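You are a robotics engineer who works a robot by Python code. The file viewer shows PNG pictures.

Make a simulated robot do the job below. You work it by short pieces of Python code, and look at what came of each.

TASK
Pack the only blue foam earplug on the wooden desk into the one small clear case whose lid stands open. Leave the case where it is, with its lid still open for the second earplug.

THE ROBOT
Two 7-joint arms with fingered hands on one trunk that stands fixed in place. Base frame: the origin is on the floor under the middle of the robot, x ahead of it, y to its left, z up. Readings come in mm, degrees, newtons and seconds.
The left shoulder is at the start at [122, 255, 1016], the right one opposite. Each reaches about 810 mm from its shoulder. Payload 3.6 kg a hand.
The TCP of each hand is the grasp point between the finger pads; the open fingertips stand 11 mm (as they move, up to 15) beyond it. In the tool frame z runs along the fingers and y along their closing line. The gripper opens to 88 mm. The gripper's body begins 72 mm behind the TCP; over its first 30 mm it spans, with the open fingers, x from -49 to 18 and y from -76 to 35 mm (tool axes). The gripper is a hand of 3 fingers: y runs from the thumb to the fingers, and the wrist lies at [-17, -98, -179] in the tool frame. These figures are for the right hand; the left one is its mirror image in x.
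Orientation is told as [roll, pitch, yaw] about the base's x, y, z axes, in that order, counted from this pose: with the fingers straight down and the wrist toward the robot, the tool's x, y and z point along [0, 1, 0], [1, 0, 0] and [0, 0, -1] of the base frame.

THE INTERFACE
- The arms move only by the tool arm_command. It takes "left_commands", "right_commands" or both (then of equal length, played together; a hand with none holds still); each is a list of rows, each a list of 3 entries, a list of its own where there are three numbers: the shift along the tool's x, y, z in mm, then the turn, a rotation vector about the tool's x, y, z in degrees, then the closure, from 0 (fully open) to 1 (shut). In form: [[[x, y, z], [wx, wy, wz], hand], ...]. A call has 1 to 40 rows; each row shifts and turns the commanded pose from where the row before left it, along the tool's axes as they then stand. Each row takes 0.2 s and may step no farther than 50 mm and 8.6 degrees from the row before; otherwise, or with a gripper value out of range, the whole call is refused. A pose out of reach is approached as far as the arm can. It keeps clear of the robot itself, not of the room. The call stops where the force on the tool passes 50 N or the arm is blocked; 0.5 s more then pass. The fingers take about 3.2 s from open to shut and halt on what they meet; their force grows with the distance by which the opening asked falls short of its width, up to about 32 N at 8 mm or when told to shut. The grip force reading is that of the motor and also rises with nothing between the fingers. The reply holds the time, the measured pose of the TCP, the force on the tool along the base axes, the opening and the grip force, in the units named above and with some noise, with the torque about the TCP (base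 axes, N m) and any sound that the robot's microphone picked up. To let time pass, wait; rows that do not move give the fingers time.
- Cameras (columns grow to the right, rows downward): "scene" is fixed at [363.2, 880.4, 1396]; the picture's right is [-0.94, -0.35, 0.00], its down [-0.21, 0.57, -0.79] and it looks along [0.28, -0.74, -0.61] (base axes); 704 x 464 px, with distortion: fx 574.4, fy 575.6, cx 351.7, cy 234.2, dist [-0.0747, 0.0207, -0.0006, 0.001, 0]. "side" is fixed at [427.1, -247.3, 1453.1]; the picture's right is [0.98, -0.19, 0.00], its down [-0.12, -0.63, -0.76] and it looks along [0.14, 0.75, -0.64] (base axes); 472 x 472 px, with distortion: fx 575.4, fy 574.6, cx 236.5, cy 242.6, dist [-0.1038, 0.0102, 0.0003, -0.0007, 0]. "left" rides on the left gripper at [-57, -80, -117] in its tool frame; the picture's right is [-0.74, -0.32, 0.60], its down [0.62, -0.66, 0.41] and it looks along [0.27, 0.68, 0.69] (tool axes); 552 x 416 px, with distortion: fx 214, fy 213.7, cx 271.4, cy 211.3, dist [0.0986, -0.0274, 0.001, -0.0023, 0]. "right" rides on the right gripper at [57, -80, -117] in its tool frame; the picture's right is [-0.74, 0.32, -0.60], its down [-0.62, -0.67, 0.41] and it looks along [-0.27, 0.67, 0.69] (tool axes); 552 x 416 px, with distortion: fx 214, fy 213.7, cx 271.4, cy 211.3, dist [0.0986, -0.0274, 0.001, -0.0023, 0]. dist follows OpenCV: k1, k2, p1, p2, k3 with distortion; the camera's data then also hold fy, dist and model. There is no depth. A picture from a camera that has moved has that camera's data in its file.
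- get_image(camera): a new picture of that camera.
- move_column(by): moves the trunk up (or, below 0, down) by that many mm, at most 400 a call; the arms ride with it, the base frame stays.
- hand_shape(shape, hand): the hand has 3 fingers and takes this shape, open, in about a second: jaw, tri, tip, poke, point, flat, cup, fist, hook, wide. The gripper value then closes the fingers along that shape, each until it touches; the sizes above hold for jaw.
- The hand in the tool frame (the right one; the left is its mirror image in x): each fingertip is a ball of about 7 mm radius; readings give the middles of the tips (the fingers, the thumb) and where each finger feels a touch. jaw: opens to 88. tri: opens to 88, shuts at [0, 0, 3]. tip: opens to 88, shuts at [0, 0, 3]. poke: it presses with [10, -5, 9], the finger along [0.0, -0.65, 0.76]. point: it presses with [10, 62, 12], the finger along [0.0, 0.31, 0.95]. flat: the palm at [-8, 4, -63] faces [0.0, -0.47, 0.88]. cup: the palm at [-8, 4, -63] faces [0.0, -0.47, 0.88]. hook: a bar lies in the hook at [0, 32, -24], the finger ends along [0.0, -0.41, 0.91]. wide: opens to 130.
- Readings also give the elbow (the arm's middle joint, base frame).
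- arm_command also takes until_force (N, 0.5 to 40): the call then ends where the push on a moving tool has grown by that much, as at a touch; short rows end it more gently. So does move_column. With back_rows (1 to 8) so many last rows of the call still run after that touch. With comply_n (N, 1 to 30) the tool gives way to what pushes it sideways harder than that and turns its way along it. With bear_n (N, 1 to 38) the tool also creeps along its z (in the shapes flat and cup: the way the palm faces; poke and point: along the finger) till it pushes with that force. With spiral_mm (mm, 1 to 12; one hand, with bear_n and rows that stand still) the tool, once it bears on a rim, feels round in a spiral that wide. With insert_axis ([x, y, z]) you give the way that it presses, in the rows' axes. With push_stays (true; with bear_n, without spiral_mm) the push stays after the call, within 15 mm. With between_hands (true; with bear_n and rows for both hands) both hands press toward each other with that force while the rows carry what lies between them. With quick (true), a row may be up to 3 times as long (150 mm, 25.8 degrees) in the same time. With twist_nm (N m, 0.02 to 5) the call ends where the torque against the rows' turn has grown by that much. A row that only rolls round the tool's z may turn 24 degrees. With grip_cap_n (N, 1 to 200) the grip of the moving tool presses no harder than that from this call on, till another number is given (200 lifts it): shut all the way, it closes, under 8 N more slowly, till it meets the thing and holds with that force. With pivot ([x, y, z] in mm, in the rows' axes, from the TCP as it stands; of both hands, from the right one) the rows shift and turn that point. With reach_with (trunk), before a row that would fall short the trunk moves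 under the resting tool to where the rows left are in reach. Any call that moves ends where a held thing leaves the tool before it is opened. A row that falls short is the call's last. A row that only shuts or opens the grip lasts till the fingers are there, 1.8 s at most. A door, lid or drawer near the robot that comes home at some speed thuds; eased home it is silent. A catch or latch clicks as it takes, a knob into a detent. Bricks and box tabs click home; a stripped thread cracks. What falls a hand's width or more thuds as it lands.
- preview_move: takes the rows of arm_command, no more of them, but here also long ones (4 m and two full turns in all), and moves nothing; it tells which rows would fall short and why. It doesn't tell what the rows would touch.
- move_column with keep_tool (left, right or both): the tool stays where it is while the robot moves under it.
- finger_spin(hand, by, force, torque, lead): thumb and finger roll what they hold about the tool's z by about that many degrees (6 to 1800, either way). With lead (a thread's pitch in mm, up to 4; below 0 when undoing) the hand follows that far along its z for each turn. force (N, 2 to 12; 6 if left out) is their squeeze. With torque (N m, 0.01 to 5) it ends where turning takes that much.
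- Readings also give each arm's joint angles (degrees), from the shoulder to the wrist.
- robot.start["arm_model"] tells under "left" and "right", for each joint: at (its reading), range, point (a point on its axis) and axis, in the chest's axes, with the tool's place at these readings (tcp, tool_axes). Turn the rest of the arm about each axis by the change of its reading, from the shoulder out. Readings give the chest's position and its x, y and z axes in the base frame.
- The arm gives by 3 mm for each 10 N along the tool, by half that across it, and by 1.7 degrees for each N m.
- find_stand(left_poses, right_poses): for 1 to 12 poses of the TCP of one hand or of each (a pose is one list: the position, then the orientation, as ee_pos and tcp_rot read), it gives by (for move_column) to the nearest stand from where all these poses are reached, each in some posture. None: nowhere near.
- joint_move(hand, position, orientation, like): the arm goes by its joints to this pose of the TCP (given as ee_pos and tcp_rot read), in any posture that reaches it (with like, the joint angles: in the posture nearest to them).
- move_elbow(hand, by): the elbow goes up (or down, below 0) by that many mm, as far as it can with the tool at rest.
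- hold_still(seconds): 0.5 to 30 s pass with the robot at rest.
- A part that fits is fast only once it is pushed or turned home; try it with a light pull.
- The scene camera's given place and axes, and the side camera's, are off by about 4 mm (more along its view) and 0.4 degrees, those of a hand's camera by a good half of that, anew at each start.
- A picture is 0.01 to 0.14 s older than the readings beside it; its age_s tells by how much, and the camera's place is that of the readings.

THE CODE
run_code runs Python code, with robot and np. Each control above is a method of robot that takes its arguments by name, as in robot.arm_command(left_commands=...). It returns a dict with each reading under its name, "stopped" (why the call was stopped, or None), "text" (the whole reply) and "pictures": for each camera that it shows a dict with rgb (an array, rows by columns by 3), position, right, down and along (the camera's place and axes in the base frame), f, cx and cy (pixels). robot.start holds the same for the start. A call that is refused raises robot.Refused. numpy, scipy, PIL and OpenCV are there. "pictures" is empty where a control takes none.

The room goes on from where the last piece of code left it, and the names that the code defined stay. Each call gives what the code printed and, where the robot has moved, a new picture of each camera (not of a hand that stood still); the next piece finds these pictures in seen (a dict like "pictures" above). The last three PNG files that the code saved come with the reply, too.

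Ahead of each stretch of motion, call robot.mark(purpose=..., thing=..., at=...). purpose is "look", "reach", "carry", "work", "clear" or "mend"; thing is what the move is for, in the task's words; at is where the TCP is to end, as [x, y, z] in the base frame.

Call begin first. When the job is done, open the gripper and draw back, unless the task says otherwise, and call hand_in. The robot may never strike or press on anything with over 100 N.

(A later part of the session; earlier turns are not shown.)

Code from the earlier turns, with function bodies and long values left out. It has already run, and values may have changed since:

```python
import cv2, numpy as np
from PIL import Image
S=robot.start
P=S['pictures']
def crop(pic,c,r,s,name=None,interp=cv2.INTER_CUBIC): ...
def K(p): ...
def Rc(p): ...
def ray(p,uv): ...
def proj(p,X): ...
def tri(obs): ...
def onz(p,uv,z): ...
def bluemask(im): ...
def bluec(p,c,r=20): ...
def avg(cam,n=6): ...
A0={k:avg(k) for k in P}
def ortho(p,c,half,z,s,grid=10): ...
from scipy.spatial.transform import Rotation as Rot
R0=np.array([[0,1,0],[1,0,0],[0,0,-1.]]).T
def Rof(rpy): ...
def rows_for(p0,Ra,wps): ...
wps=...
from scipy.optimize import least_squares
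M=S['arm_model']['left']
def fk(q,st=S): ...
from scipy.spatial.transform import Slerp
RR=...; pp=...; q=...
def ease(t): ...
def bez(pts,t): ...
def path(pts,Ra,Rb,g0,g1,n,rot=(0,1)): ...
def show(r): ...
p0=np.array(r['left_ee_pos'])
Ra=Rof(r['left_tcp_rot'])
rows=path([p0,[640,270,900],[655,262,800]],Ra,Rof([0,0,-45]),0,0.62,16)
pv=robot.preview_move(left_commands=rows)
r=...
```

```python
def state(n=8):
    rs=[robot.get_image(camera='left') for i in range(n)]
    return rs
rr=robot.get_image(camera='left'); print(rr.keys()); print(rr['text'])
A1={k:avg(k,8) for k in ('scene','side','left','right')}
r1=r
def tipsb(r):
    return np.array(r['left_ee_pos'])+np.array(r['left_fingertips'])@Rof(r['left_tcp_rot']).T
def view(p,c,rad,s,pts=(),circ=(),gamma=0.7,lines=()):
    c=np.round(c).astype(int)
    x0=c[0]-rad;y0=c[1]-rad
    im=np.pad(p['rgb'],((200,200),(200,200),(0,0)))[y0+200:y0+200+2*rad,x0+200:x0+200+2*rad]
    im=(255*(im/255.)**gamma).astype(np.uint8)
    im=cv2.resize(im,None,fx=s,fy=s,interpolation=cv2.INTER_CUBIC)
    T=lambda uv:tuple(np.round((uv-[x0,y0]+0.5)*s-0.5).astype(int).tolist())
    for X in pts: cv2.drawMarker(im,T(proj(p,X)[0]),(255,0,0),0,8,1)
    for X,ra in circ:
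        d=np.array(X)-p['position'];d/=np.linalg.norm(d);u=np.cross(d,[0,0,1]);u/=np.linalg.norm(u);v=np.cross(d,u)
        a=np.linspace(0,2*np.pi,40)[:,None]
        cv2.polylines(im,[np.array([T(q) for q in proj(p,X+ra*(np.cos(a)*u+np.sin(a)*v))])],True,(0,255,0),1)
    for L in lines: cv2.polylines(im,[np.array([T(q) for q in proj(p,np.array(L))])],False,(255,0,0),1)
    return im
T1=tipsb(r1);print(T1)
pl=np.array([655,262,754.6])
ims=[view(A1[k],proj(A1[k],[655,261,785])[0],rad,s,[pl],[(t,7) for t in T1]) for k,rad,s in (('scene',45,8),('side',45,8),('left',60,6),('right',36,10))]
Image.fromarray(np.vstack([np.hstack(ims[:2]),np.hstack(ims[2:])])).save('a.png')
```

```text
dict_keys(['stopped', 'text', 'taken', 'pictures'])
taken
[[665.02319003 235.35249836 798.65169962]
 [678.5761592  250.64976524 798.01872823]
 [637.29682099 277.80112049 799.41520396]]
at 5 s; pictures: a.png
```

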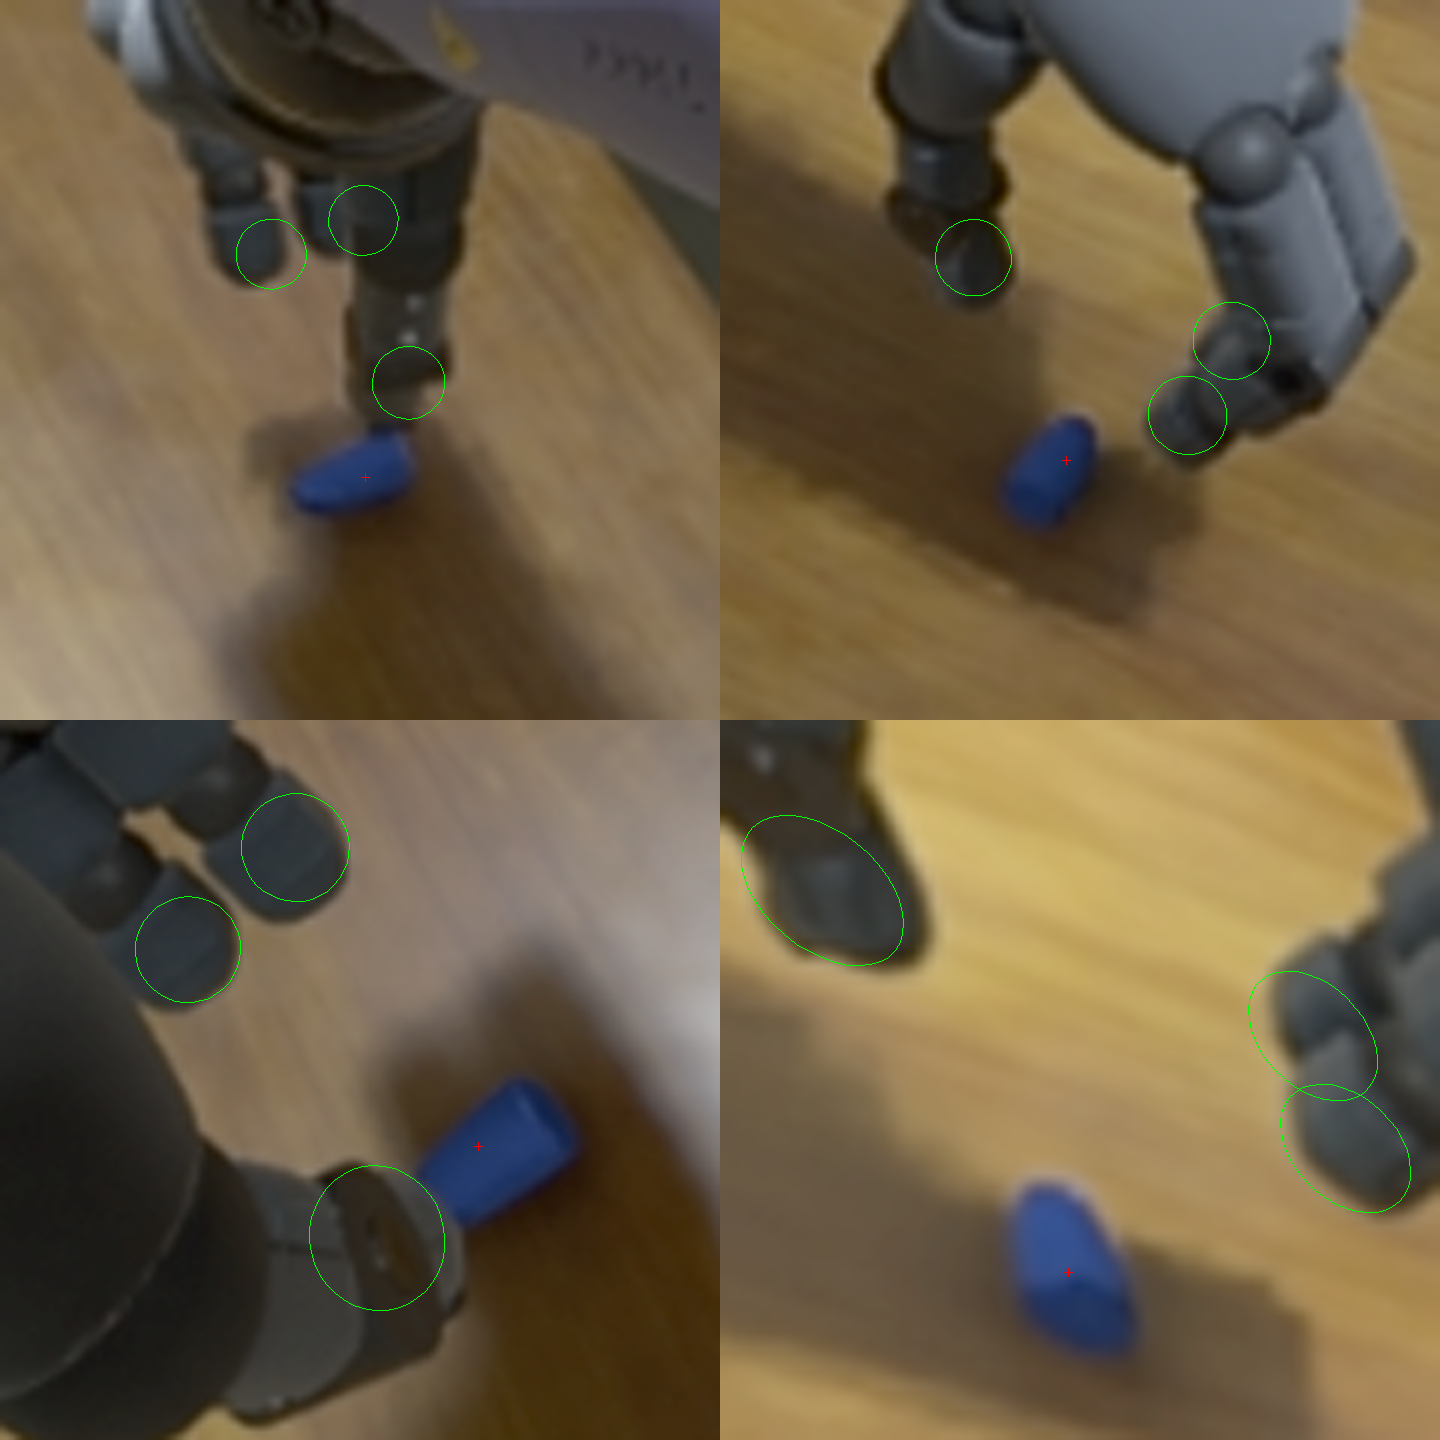

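```python
def sil(p,c,rad=18,s=8):
    c=np.round(c).astype(int);x0=c[0]-rad;y0=c[1]-rad
    im=cv2.resize(p['rgb'][y0:y0+2*rad,x0:x0+2*rad].astype(np.float32),None,fx=s,fy=s,interpolation=cv2.INTER_CUBIC)
    lin=(np.clip(im,0,255)/255)**1.5
    v=lin[...,0]-0.14*lin[...,2]     # ~0 on the plug, >0 on wood
    core=(im[...,2]>im[...,0]*1.6)&(im[...,2]>im[...,1]*1.25)
    n,lab,st,_=cv2.connectedComponentsWithStats(core.astype(np.uint8)); core=lab==(1+np.argmax(st[1:,4]))
    d=cv2.distanceTransform((~core).astype(np.uint8),cv2.DIST_L2,5)
    ring=((d>2*s)&(d<3*s)).astype(np.float32)
    bg=cv2.GaussianBlur(v*ring,(0,0),1.5*s)/(cv2.GaussianBlur(ring,(0,0),1.5*s)+1e-9)
    m=core|((v<0.5*bg)&(d<1.5*s))
    ys,xs=np.nonzero(m)
    pts=np.c_[(xs+0.5)/s-0.5+x0,(ys+0.5)/s-0.5+y0]
    return cv2.convexHull(pts.astype(np.float32))[:,0]
views=[('scene',A0['scene']),('side',A0['side']),('right',A0['right']),('left',A0['left']),('right',A1['right']),('left',A1['left'])]
sils=[sil(p,proj(p,pl)[0],24) for k,p in views]
ang=np.radians(np.arange(0,360,15));D=np.c_[np.cos(ang),np.sin(ang)]
def plugpts(x):
    c=x[:3];yaw=np.radians(x[3]);L,rb,rt=x[4:7]
    tilt=np.arctan((rb-rt)/(L-3))
    a=np.array([np.cos(yaw)*np.cos(tilt),np.sin(yaw)*np.cos(tilt),-np.sin(tilt)]);u=np.array([-np.sin(yaw),np.cos(yaw),0]);v=np.cross(a,u)
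    t=np.linspace(0,2*np.pi,49)[:,None]
    return [c+a*s+ra*(np.cos(t)*u+np.sin(t)*v) for s,ra in ((-L/2,rb),(L/2-3,rt),(L/2-1,rt*.75),(L/2,rt*.35))]
def corr(p,d):
    q=dict(p);R=Rc(p);q['position']=p['position']+R.T@d[:3]
    R2=Rot.from_rotvec(np.radians(d[3:])).as_matrix()@R
    q['right'],q['down'],q['along']=R2;return q
for k,p in views: pass
cor=np.array([783.4,6.3,747.1])
sock,e=tri([(A0['scene'],(392,279)),(A1['left'],(431,119))]);print(sock,e)
Image.fromarray(np.vstack([np.hstack([view(p,proj(p,cor)[0],12,15,[cor]) for p in (A0['scene'],A0['right'],A0['left'],A1['left'])]),
 np.hstack([view(p,proj(p,sock)[0],36,5,[sock]) for p in (A0['scene'],A0['right'],A0['left'],A1['left'])])])).save('b.png')
print([np.round(proj(p,cor)[0],1) for p in (A0['scene'],A0['right'],A0['left'],A1['left'])])
print([np.round(proj(p,sock)[0],1) for p in (A0['scene'],A0['right'],A0['left'],A1['left'])])
names=['scene','side','right','left']
sig={'scene':[2.5,2.5,4,.25,.25,.25],'side':[2.5,2.5,4,.25,.25,.25],'right':[1.4,1.4,2,.14,.14,.14],'left':[1.4,1.4,2,.14,.14,.14]}
def res(x):
    d={k:x[7+6*i:13+6*i] for i,k in enumerate(names)};out=[d[k]/sig[k] for k in names]
    X=np.vstack(plugpts(x))
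    for i,((k,p),s) in enumerate(zip(views,sils)):
        e=(proj(corr(p,d[k]),X)@D.T).max(0)-(s@D.T).max(0)
        if i==5: e=e[D@np.array([0.8,-0.6])>-0.1]
        out.append(e/0.8)
    return np.concatenate(out)
sol=least_squares(res,np.r_[pl,45,23,6.3,4.5,np.zeros(24)]);x=sol.x
print(x[:7].round(2));print(x[7:].reshape(4,6).round(2));print(np.sqrt(np.diag(np.linalg.inv(sol.jac.T@sol.jac)))[:7].round(2))
dc={k:x[7+6*i:13+6*i] for i,k in enumerate(names)}
ims=[view(corr(p,dc[k]),proj(p,pl)[0],20,12,lines=plugpts(x)) for k,p in views]
Image.fromarray(np.vstack([np.hstack(ims[:3]),np.hstack(ims[3:])])).save('a.png')
```

```text
[ 644.11564376 -189.37233609  409.18328994] [array([ 1.6, -0.9]), array([-1.8,  1.9])]
[array([306.7, 197.9]), array([260.1, 161.3]), array([412.8,   5.5]), array([281.4,  95.9])]
[array([393.6, 278.1]), array([230.2, 288.5]), array([553.7,  81.8]), array([429.2, 120.9])]
[654.26 264.39 755.03  45.15  22.75   6.5    4.68]
[[ 0.95  0.21  0.39  0.04 -0.16  0.  ]
 [-0.06 -0.74  0.2  -0.11 -0.01 -0.  ]
 [-1.    0.58 -1.03  0.01  0.08  0.06]
 [-1.    0.12  0.47  0.01 -0.04 -0.07]]
[1.75 1.11 2.3  1.04 0.59 0.2  0.27]
at 5 s; pictures: b.png, a.png
```

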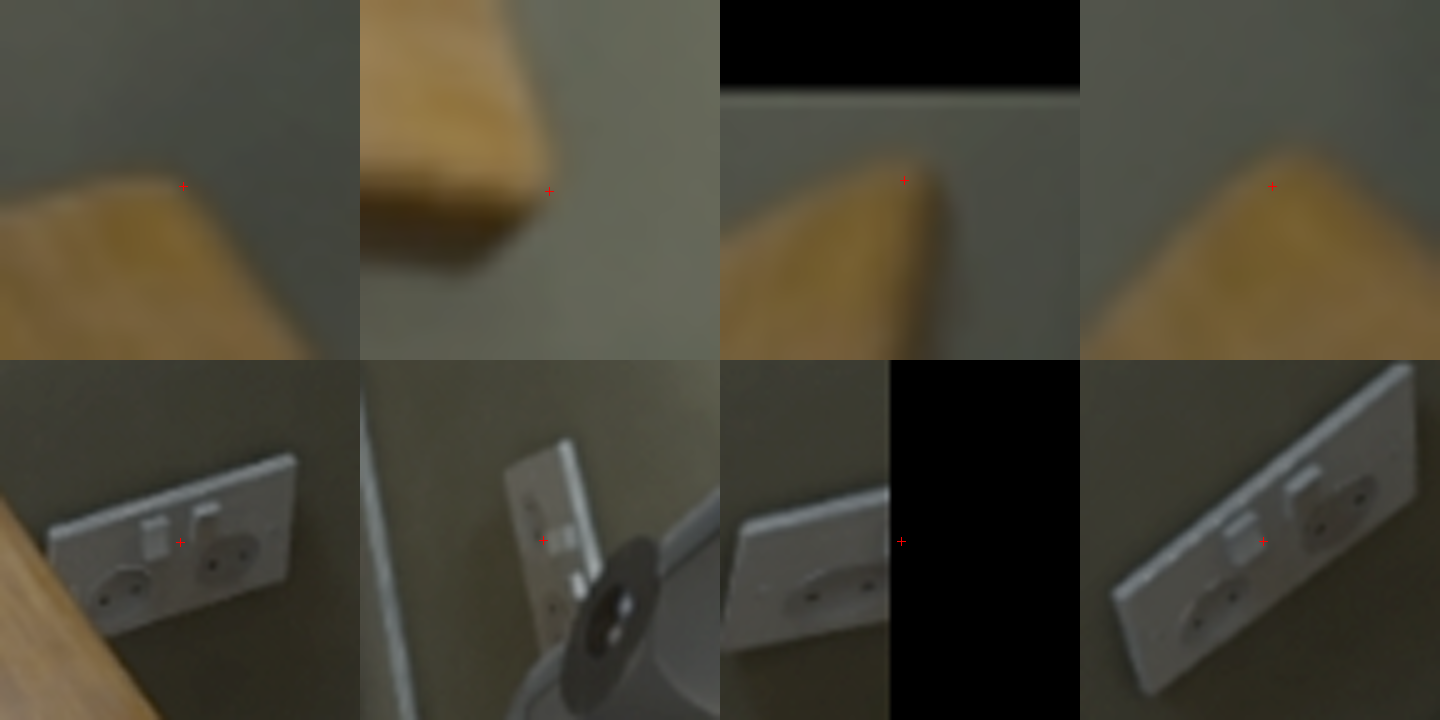

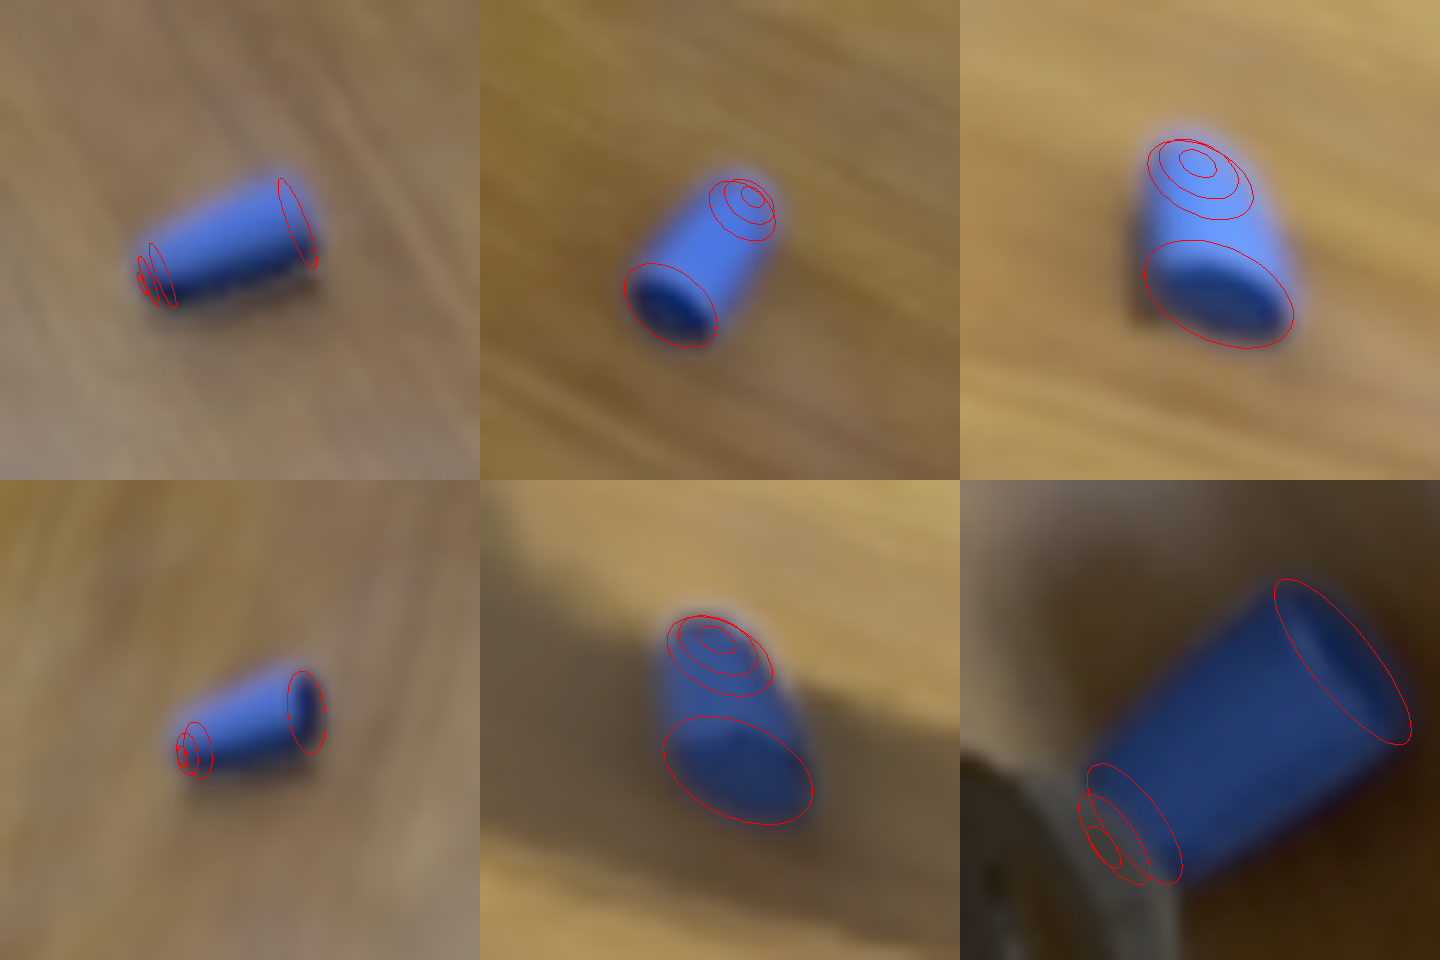

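```python
ftobs=[('scene',0,(-3.5,0.2)),('scene',1,(-3.1,0)),('scene',2,(-2.9,1.7)),
('side',0,(-0.4,1.0)),('side',2,(-0.2,1.6)),
('left',0,(-1.4,1.8)),('left',1,(-1.6,0.6)),
('right',0,(1.2,-0.2)),('right',2,(2.0,0.3))]
ftobs=[(k,i,proj(A1[k],T1[i])[0]+o) for k,i,o in ftobs]
def unz(p,cX,rad,s,xy):
    c=np.round(proj(p,cX)[0]);return (np.array(xy)+0.5)/s-0.5+c-rad
ps=[('scene',A0['scene']),('right',A0['right']),('left',A0['left']),('left',A1['left'])]
ties=[[(0,(104,240)),(1,(170,140)),(2,(92,237)),(3,(118,262))],
      [(0,(137,229)),(2,(148,225)),(3,(153,237))],
      [(0,(213,205)),(1,(192,248)),(3,(240,168))],
      [(0,(243,195)),(3,(280,138))]]
ties=[[(ps[i][0],ps[i][1],unz(ps[i][1],sock,36,5,xy)) for i,xy in t] for t in ties]
X0=[tri([(p,uv) for k,p,uv in t]) for t in ties];print(X0)
def res2(x):
    d={k:x[7+6*i:13+6*i] for i,k in enumerate(names)};out=[res(x[:31])]
    for k,i,uv in ftobs: out.append((proj(corr(A1[k],d[k]),T1[i]+[0,0,x[31]])[0]-uv)/0.7)
    out.append([x[31]/1.0])
    for j,t in enumerate(ties):
        for k,p,uv in t: out.append((proj(corr(p,d[k]),x[32+3*j:35+3*j])[0]-uv)/0.7)
    return np.concatenate(out)
sol=least_squares(res2,np.r_[x[:31],0,np.concatenate([a[0] for a in X0])]);x=sol.x
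print(x[:7].round(2),x[31]);print(x[7:31].reshape(4,6).round(2));print(np.sqrt(np.diag(np.linalg.inv(sol.jac.T@sol.jac)))[:7].round(2))
print(sol.fun[-43:].round(1))
dc={k:x[7+6*i:13+6*i] for i,k in enumerate(names)};plug=x[:7].copy()
# tool pose implied by the hand camera's data
pc=P['left'];Rt0=Rof(S['left_tcp_rot']);camt=Rt0.T@(pc['position']-np.array(S['left_ee_pos']));camR=Rc(pc)@Rt0
def toolpose(p):
    R=Rc(p).T@camR;return p['position']-R@camt,Rot.from_matrix(R@R0.T).as_euler('xyz',degrees=True)
print(camt,toolpose(A1['left']),toolpose(A0['left']))
```

```text
[(array([ 678.26626887, -187.73462686,  360.36571985]), [array([ 1.7, -0.3]), array([-0. ,  0.8]), array([-2.3,  0.3]), array([-1.5,  0.7])]), (array([ 667.02500032, -209.5008632 ,  351.28989594]), [array([1.6, 0.2]), array([-0.7,  0.3]), array([-1.7,  0.2])]), (array([ 632.82583572, -234.82185755,  358.43817792]), [array([ 1.5, -0. ]), array([ 0.1, -0.3]), array([-1.5,  0.8])]), (array([ 614.39146918, -217.17384194,  389.19382833]), [array([ 1. , -0.9]), array([-1.2,  1.5])])]
[653.09 262.97 756.14  44.67  22.88   6.43   4.71] 0.1302409795274846
[[ 0.94 -0.37  0.35 -0.02 -0.26  0.03]
 [ 0.06 -0.64 -0.61 -0.1   0.02 -0.05]
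 [-0.29  0.94 -2.11  0.08  0.04  0.08]
 [ 0.6  -0.63  1.77 -0.1  -0.01 -0.09]]
[0.44 0.35 0.98 1.01 0.56 0.19 0.26]
[ 0.5  0.3 -0.1  0.6 -0.4 -1.8  0.9  0.3  0.6 -0.5  0.8 -0.9  0.9  1.2
  0.5 -0.1  0.2 -0.7  0.1  0.2 -0.4  0.2  1.1 -0.8  0.1  0.  -0.1 -0.1
  0.2 -0.1  0.3 -0.1 -0.5 -0.1  0.2  0.4 -0.3  0.3  0.   0.2 -0.1 -0.1
  0.1]
[ -57.23678208  -80.10499928 -116.02116129] (array([654.82494888, 262.27338842, 803.02814551]), array([  0.40834485,  -0.17033297, -45.06040709])) (array([357.60693831, 414.90100231, 954.90513912]), array([ 0.1,  0.2, -0.1]))
at 5 s; pictures: none, as the robot has not moved
```

```python
print([toolpose(p) for k,p in r1['pictures'].items() if k=='left'])
r=robot.hold_still(seconds=0.5);show(r)
print(toolpose(robot.get_image(camera='left')['pictures']['left']))
print(tipsb(r))
print(robot.preview_move(left_commands=[[[0,0,0],[0,0,0],0.62]])['text'])
```

```text
[]
time: 5.6
left_ee_pos: [654.7, 259.9, 801.7]
left_tcp_rot: [0.2, -0.2, -44.9]
left_ft_force: [-0.2, -0.1, 0.0]
left_mean force: [-0.15, 0.01, -0.21]
left_moment: [0.0, 0.01, 0.03]
left_gripper_width: 33.2
left_grasp_force: 0.1
left_shape: tip
left_fingertips: [[-9.9, 24.7, 3.1], [10.5, 23.5, 3.8], [0.6, -24.9, 2.2]]
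left_joint angles: [-56.8, 132.6, 56.7, 86.1, 116.1, -34.9, -19.8]
left_elbow: [346.7, 468.3, 1068.0]
trunk travel left (down, up): [-162.0, 595.0]
chest position: [107.6, 1.4, 1019.0]
chest axes: [[0.9626, -0.0002, -0.2711], [0.0, 1.0, -0.0009], [0.2711, 0.0008, 0.9626]]
(array([654.91887865, 262.27319863, 803.01342591]), array([  0.40257618,  -0.16704685, -45.05305025]))
[[665.22319003 235.45249836 798.65169962]
 [678.7761592  250.74976524 798.01872823]
 [637.49682099 277.90112049 799.41520396]]
every row is in reach
left fingertips at the last pose, as now bent (base frame): [[665.0, 237.0, 798.0], [679.0, 251.0, 798.0], [637.0, 279.0, 800.0]]
at 6 s; pictures: scene, side
```

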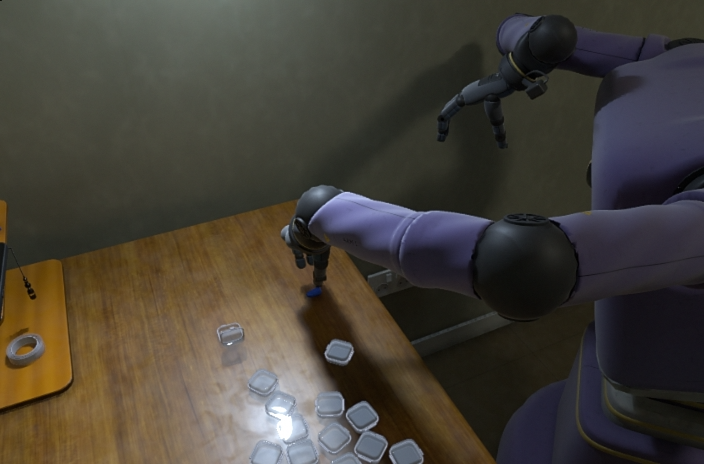

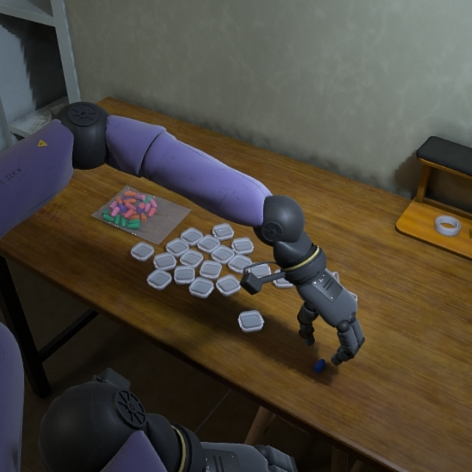

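```python
def res3(x):
    d={k:x[7+6*i:13+6*i] for i,k in enumerate(names)};out=[res(x[:31])]
    for k,i,uv in ftobs: out.append((proj(corr(A1[k],d[k]),T1[i]+x[31:34])[0]-uv)/0.7)
    out.append(x[31:34]/2.0)
    for j,t in enumerate(ties):
        for k,p,uv in t: out.append((proj(corr(p,d[k]),x[34+3*j:37+3*j])[0]-uv)/0.7)
    return np.concatenate(out)
sol=least_squares(res3,np.r_[x[:31],0,0,0,x[32:]]);x3=sol.x
print(x3[:7].round(2),x3[31:34].round(2),'plug in reading frame',(x3[:3]-x3[31:34]).round(2));print(x3[7:31].reshape(4,6).round(2))
Cv=np.linalg.inv(sol.jac.T@sol.jac);J=np.zeros((3,len(x3)));J[:,:3]=np.eye(3);J[:,31:34]=-np.eye(3);print(np.sqrt(np.diag(J@Cv@J.T)))
dc={k:x3[7+6*i:13+6*i] for i,k in enumerate(names)};plug=x3[:7].copy();off=x3[31:34].copy()
ims=[view(corr(A1[k],dc[k]),proj(A1[k],[655,261,785])[0],rad,s,[plug[:3]],[(t+off,7) for t in T1],lines=plugpts(plug)) for k,rad,s in (('scene',45,8),('side',45,8),('left',60,6),('right',36,10))]
Image.fromarray(np.vstack([np.hstack(ims[:2]),np.hstack(ims[2:])])).save('a.png')
```

```text
[653.03 263.76 756.26  44.72  22.85   6.43   4.73] [-0.04  0.89  0.28] plug in reading frame [653.08 262.87 755.98]
[[ 0.99 -0.09  0.37 -0.02 -0.23  0.04]
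 [-0.02 -0.87 -0.5  -0.13  0.03 -0.05]
 [-0.47  0.73 -2.64  0.05  0.05  0.09]
 [ 0.38  0.01  1.39 -0.08  0.02 -0.05]]
[0.45158444 0.3688836  0.58288986]
at 6 s; pictures: a.png
```

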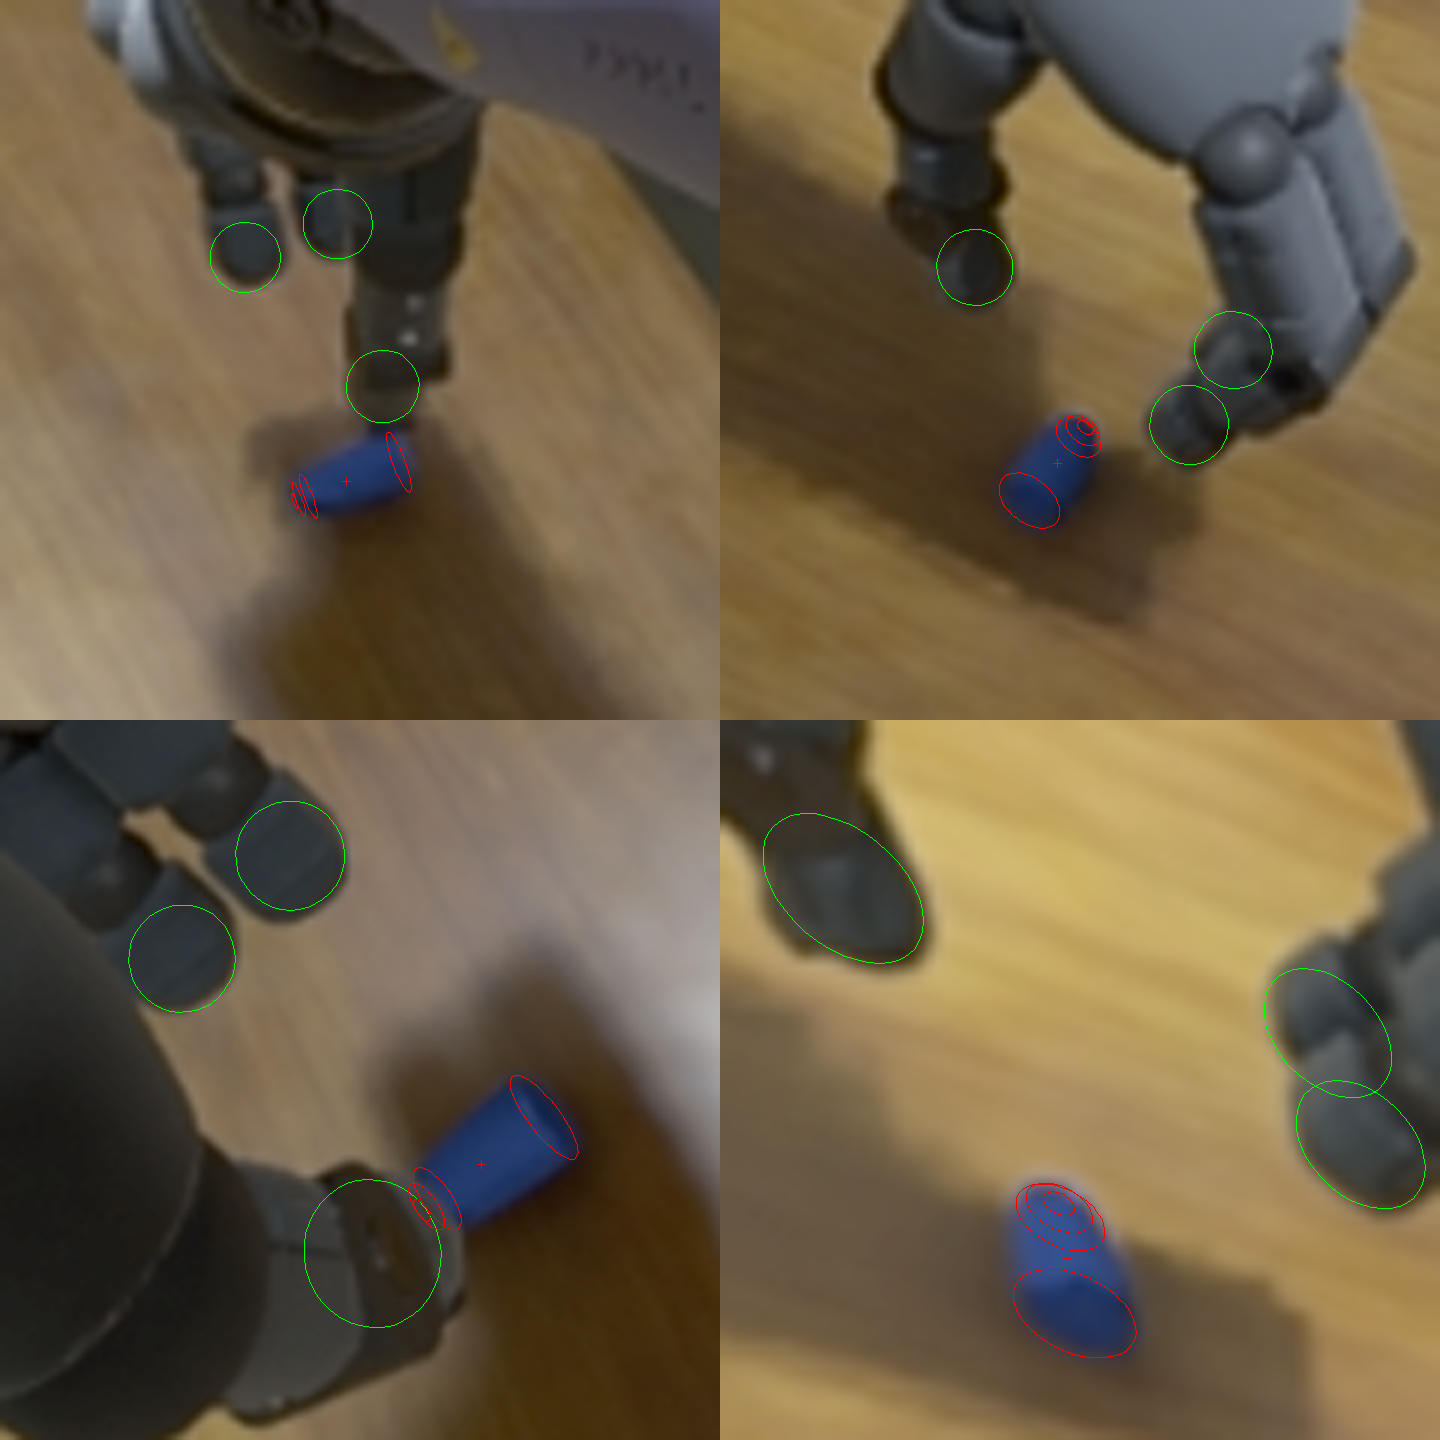

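```python
tg=np.array([652.5,262.3,762.5])
robot.mark(purpose='reach',thing='blue foam earplug',at=tg.tolist())
p0=np.array(r['left_ee_pos']);Ra=Rof(r['left_tcp_rot'])
rows=path([p0,[tg[0],tg[1],782],tg],Ra,Ra,0.62,0.72,8)
print(robot.preview_move(left_commands=rows)['text'])
r=robot.arm_command(left_commands=rows,until_force=2.5);show(r);r2=r
def look(r,c,name='a.png',lines=(),n=6,rads=(30,30,60,30)):
    A={k:avg(k,n) for k in ('scene','side','left','right')}
    ims=[view(corr(A[k],dc[k]),proj(A[k],c)[0],rad,720/(2*rad),[],[(t+off,7) for t in tipsb(r)],lines=lines) for k,rad in zip(('scene','side','left','right'),rads)]
    Image.fromarray(np.vstack([np.hstack(ims[:2]),np.hstack(ims[2:])])).save(name);return A
A2=look(r,plug[:3],lines=plugpts(plug));print(toolpose(A2['left']))
```

```text
max step 7.2 0.0
every row is in reach
left fingertips at the last pose, as now bent (base frame): [[662.0, 239.0, 759.0], [676.0, 253.0, 759.0], [635.0, 281.0, 761.0]]
time: 8.0
left_ee_pos: [653.7, 263.0, 763.0]
left_tcp_rot: [0.2, -0.2, -44.9]
left_ft_force: [0.7, -0.1, 0.7]
left_moment: [0.03, -0.01, -0.03]
left_gripper_width: 24.7
left_grasp_force: 0.0
left_shape: tip
left_fingertips: [[-9.5, 19.8, 2.2], [9.8, 19.3, 2.6], [0.5, -21.1, 1.8]]
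left_joint angles: [-61.2, 133.1, 56.0, 85.2, 115.3, -30.7, -21.2]
left_elbow: [351.9, 467.4, 1051.5]
left joints allow a turn about the tool's z of: [40.0, -10.0]
trunk travel left (down, up): [-162.0, 595.0]
chest position: [107.6, 1.4, 1019.0]
chest axes: [[0.9626, -0.0002, -0.271], [0.0, 1.0, -0.0008], [0.271, 0.0008, 0.9626]]
(array([653.63723616, 264.5483448 , 764.86399301]), array([  0.31373495,  -0.19204721, -45.02874469]))
at 8 s; pictures: scene, left, side, a.png
```

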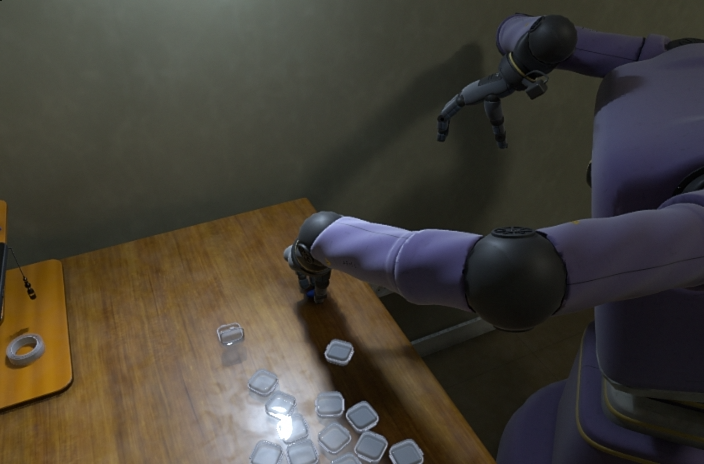

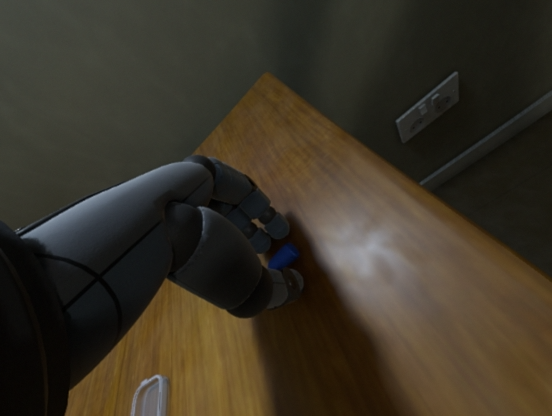

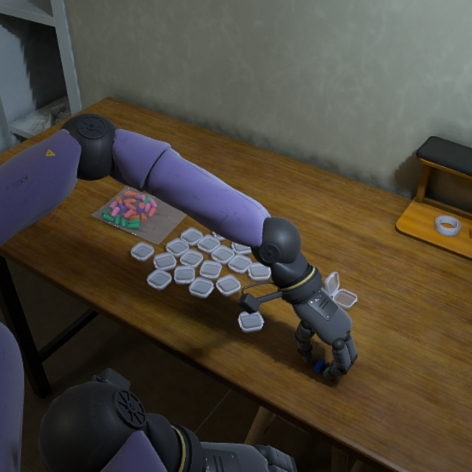

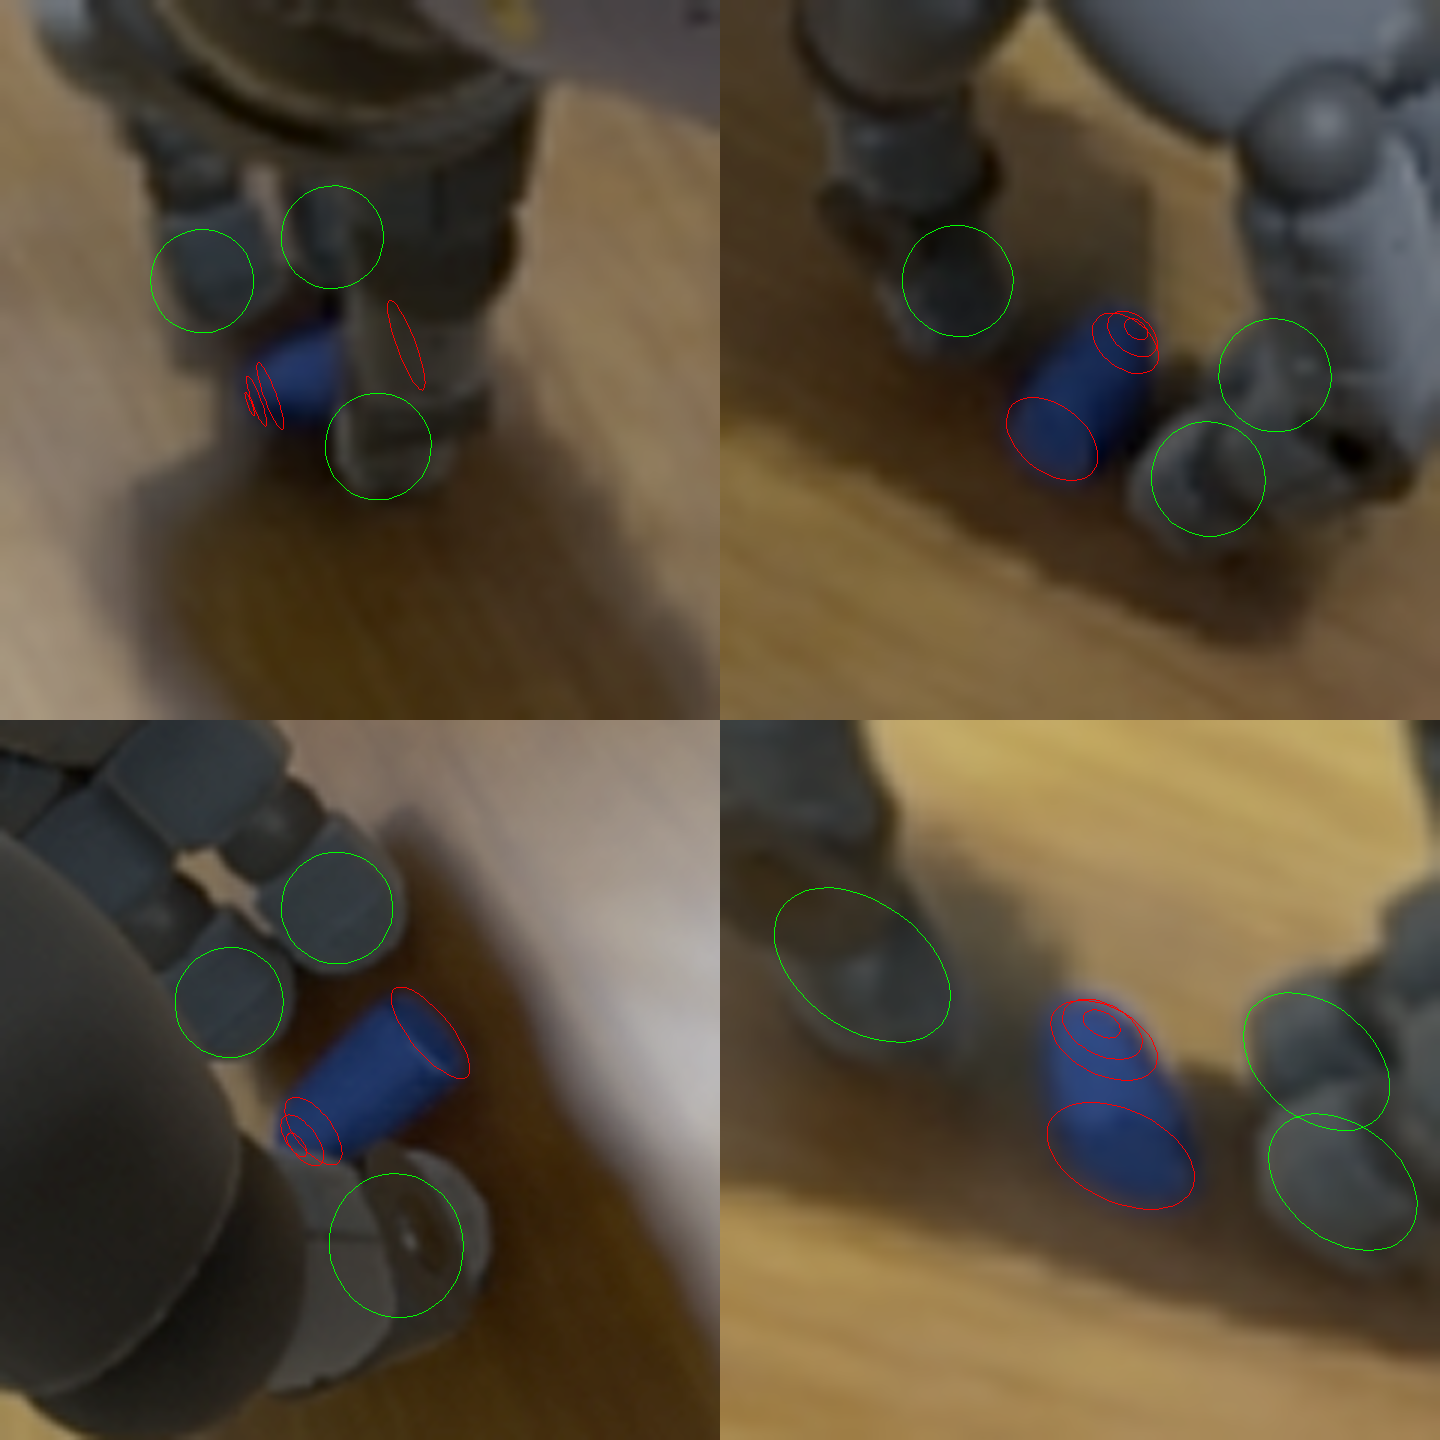

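```python
robot.mark(purpose='reach',thing='blue foam earplug',at=[653.5,263,761])
r=robot.arm_command(left_commands=[[[0,0,0.6],[0,0,0],0.72]]*3,until_force=2.0);show(r)
up=-0.6 if r['left_ft_force'][2]>2 else 0
r=robot.arm_command(left_commands=[[[0,0,up],[0,0,0],1.0]]+[[[0,0,0],[0,0,0],1.0]]*2,grip_cap_n=4);show(r);r3=r
A3=look(r,plug[:3],lines=plugpts(plug));print(toolpose(A3['left']))
```

```text
time: 9.4
left_ee_pos: [653.0, 263.9, 762.4]
left_tcp_rot: [0.2, -0.2, -44.9]
left_ft_force: [0.2, 0.8, 0.0]
left_moment: [0.0, -0.01, -0.03]
left_gripper_width: 24.6
left_grasp_force: 0.0
left_shape: tip
left_fingertips: [[-9.5, 19.8, 2.2], [9.8, 19.3, 2.6], [0.5, -21.1, 1.8]]
left_joint angles: [-61.3, 133.0, 55.9, 85.2, 115.3, -30.6, -21.3]
left_elbow: [350.3, 466.5, 1053.2]
left joints allow a turn about the tool's z of: [40.0, -10.0]
trunk travel left (down, up): [-162.0, 595.0]
chest position: [107.6, 1.4, 1018.9]
chest axes: [[0.9626, -0.0002, -0.2711], [0.0, 1.0, -0.0009], [0.2711, 0.0008, 0.9626]]
stopped in row 3 (left hand): the force on the tool changed by as much as was asked; the commanded pose now lies on the row's line, as far along as the tool got
time: 11.3
left_ee_pos: [652.9, 263.0, 763.0]
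left_tcp_rot: [0.2, -0.2, -44.9]
left_ft_force: [-0.9, -0.9, 1.7]
left_mean force: [-0.25, -0.08, 0.93]
left_moment: [-0.01, 0.0, 0.0]
left_gripper_width: 0.0
left_grasp_force: 4.3
left_shape: tip
left_fingertips: [[-9.6, 2.5, 4.3], [9.4, 3.2, 3.3], [-0.1, -9.5, 4.0]]
left_touch: [-, -, [-3.5, -14.9, 12.0]]
left_joint angles: [-61.3, 133.0, 56.0, 85.2, 115.4, -30.7, -21.3]
left_elbow: [350.3, 466.5, 1053.2]
left joints allow a turn about the tool's z of: [40.0, -10.0]
trunk travel left (down, up): [-162.0, 595.0]
chest position: [107.4, 1.3, 1019.0]
chest axes: [[0.9626, -0.0002, -0.2708], [0.0, 1.0, -0.0008], [0.2708, 0.0008, 0.9626]]
(array([653.27088263, 265.00741301, 764.7081497 ]), array([  0.29343449,  -0.16445466, -45.00055104]))
at 11 s; pictures: scene, left, side, a.png
```

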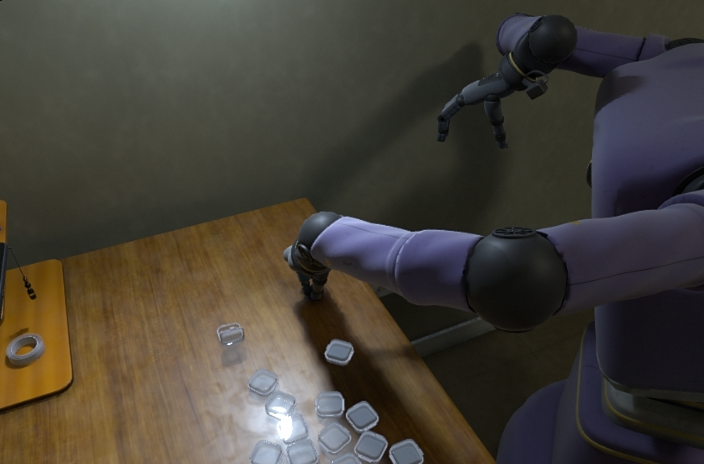

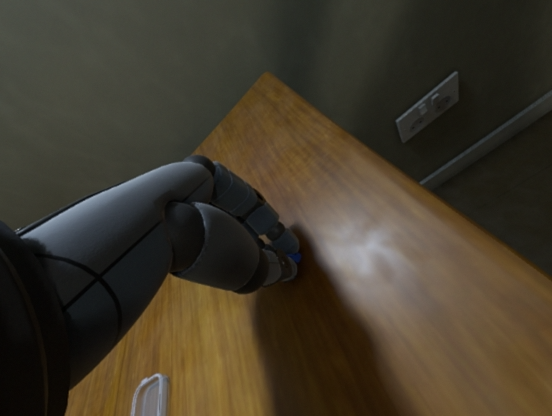

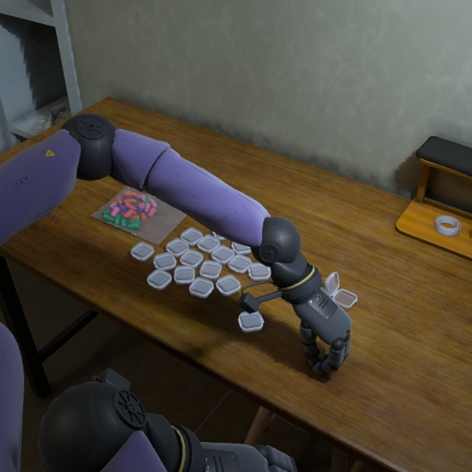

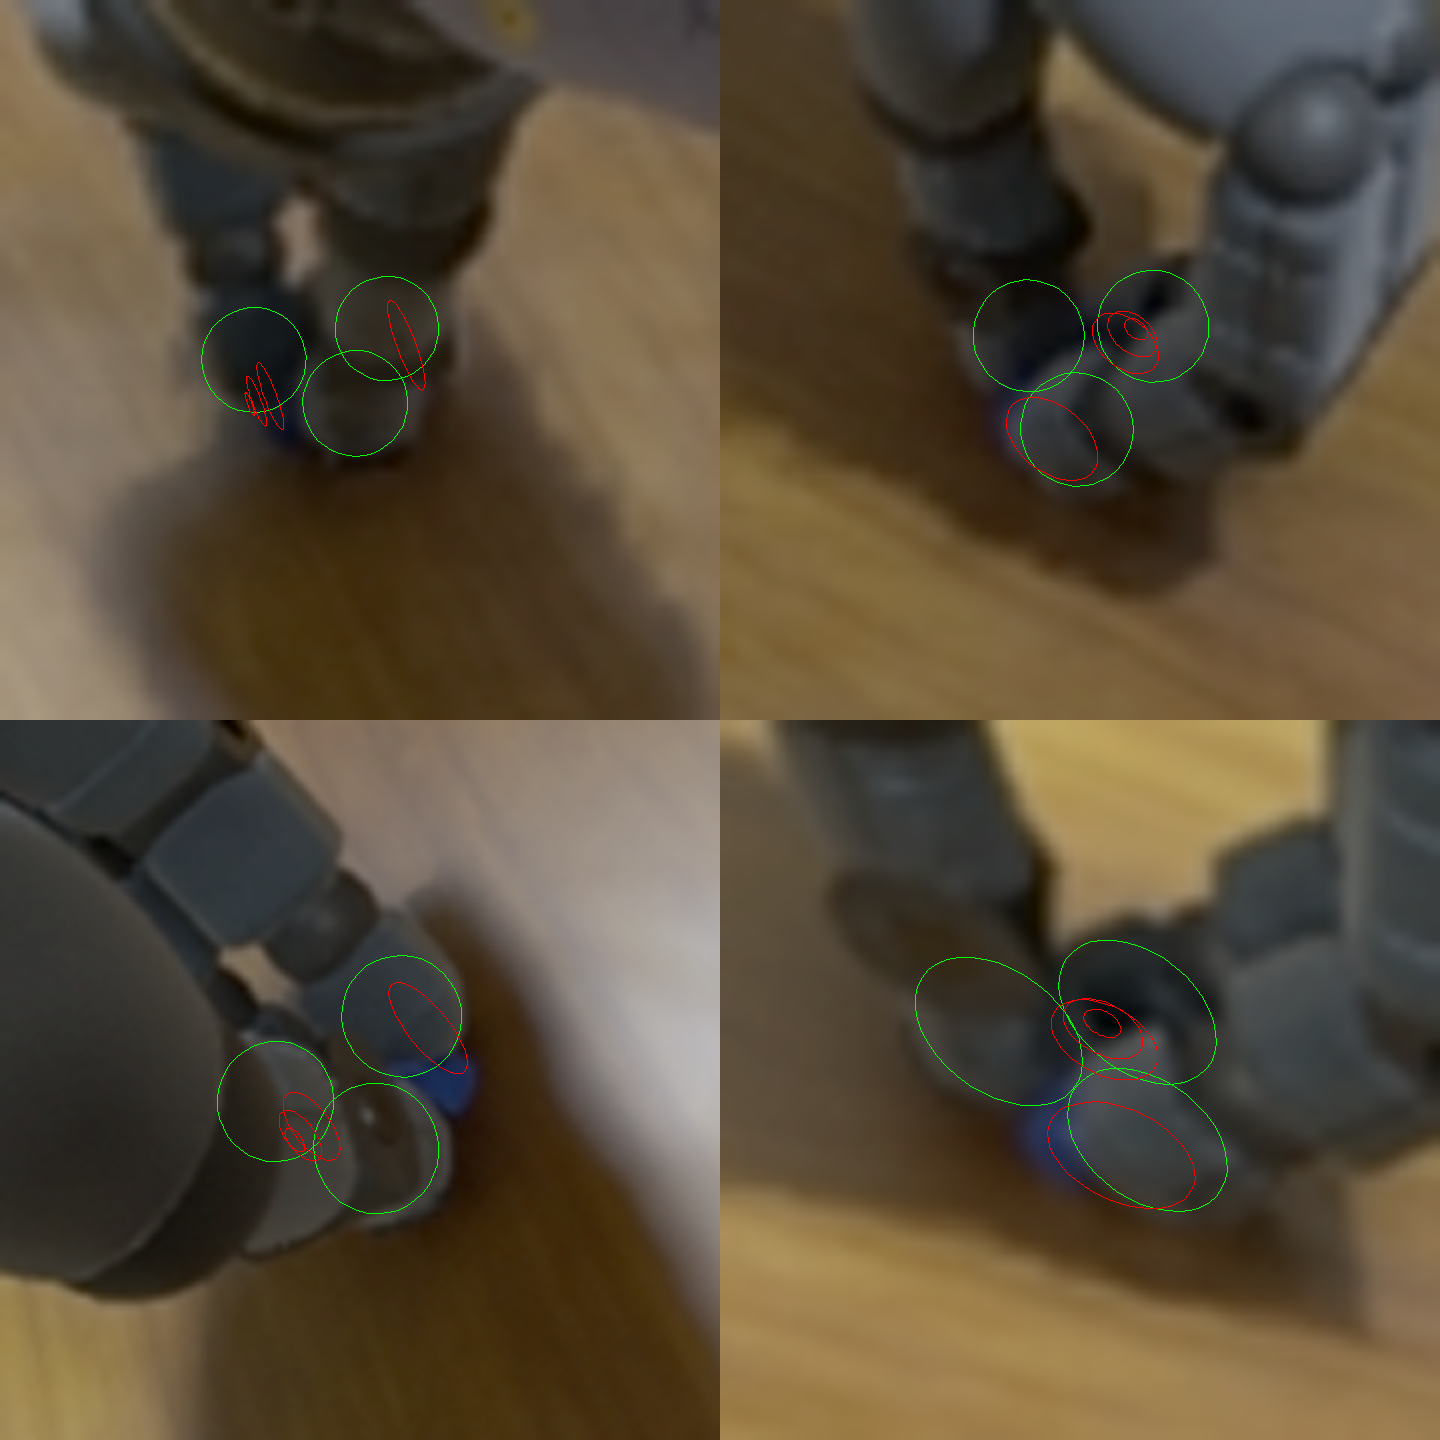

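```python
robot.mark(purpose='carry',thing='blue foam earplug',at=[653,263,788])
r=robot.arm_command(left_commands=[[[0,0,-d],[0,0,0],1.0] for d in (2,5,7,7,4)]);show(r);r4=r
A4=look(r,plug[:3]+[0,0,18]);print(toolpose(A4['left']))
```

```text
time: 12.6
left_ee_pos: [651.4, 265.0, 786.2]
left_tcp_rot: [0.1, -0.2, -45.0]
left_ft_force: [-0.3, -0.3, 0.1]
left_moment: [0.01, 0.03, -0.02]
left_gripper_width: 0.0
left_grasp_force: 3.7
left_shape: tip
left_fingertips: [[-9.6, 2.5, 4.3], [9.4, 3.2, 3.3], [-0.1, -9.5, 4.0]]
left_joint angles: [-56.5, 133.3, 53.0, 86.2, 118.7, -31.9, -21.9]
left_elbow: [345.3, 464.1, 1072.2]
left joints allow a turn about the tool's z of: [40.0, -10.0]
trunk travel left (down, up): [-162.0, 595.0]
chest position: [107.4, 1.4, 1019.4]
chest axes: [[0.9627, -0.0002, -0.2705], [0.0, 1.0, -0.0009], [0.2705, 0.0008, 0.9627]]
(array([651.97917305, 264.97854103, 788.30245056]), array([ 1.33011128e-01,  5.88038716e-03, -4.50864658e+01]))
at 13 s; pictures: scene, left, side, a.png
```

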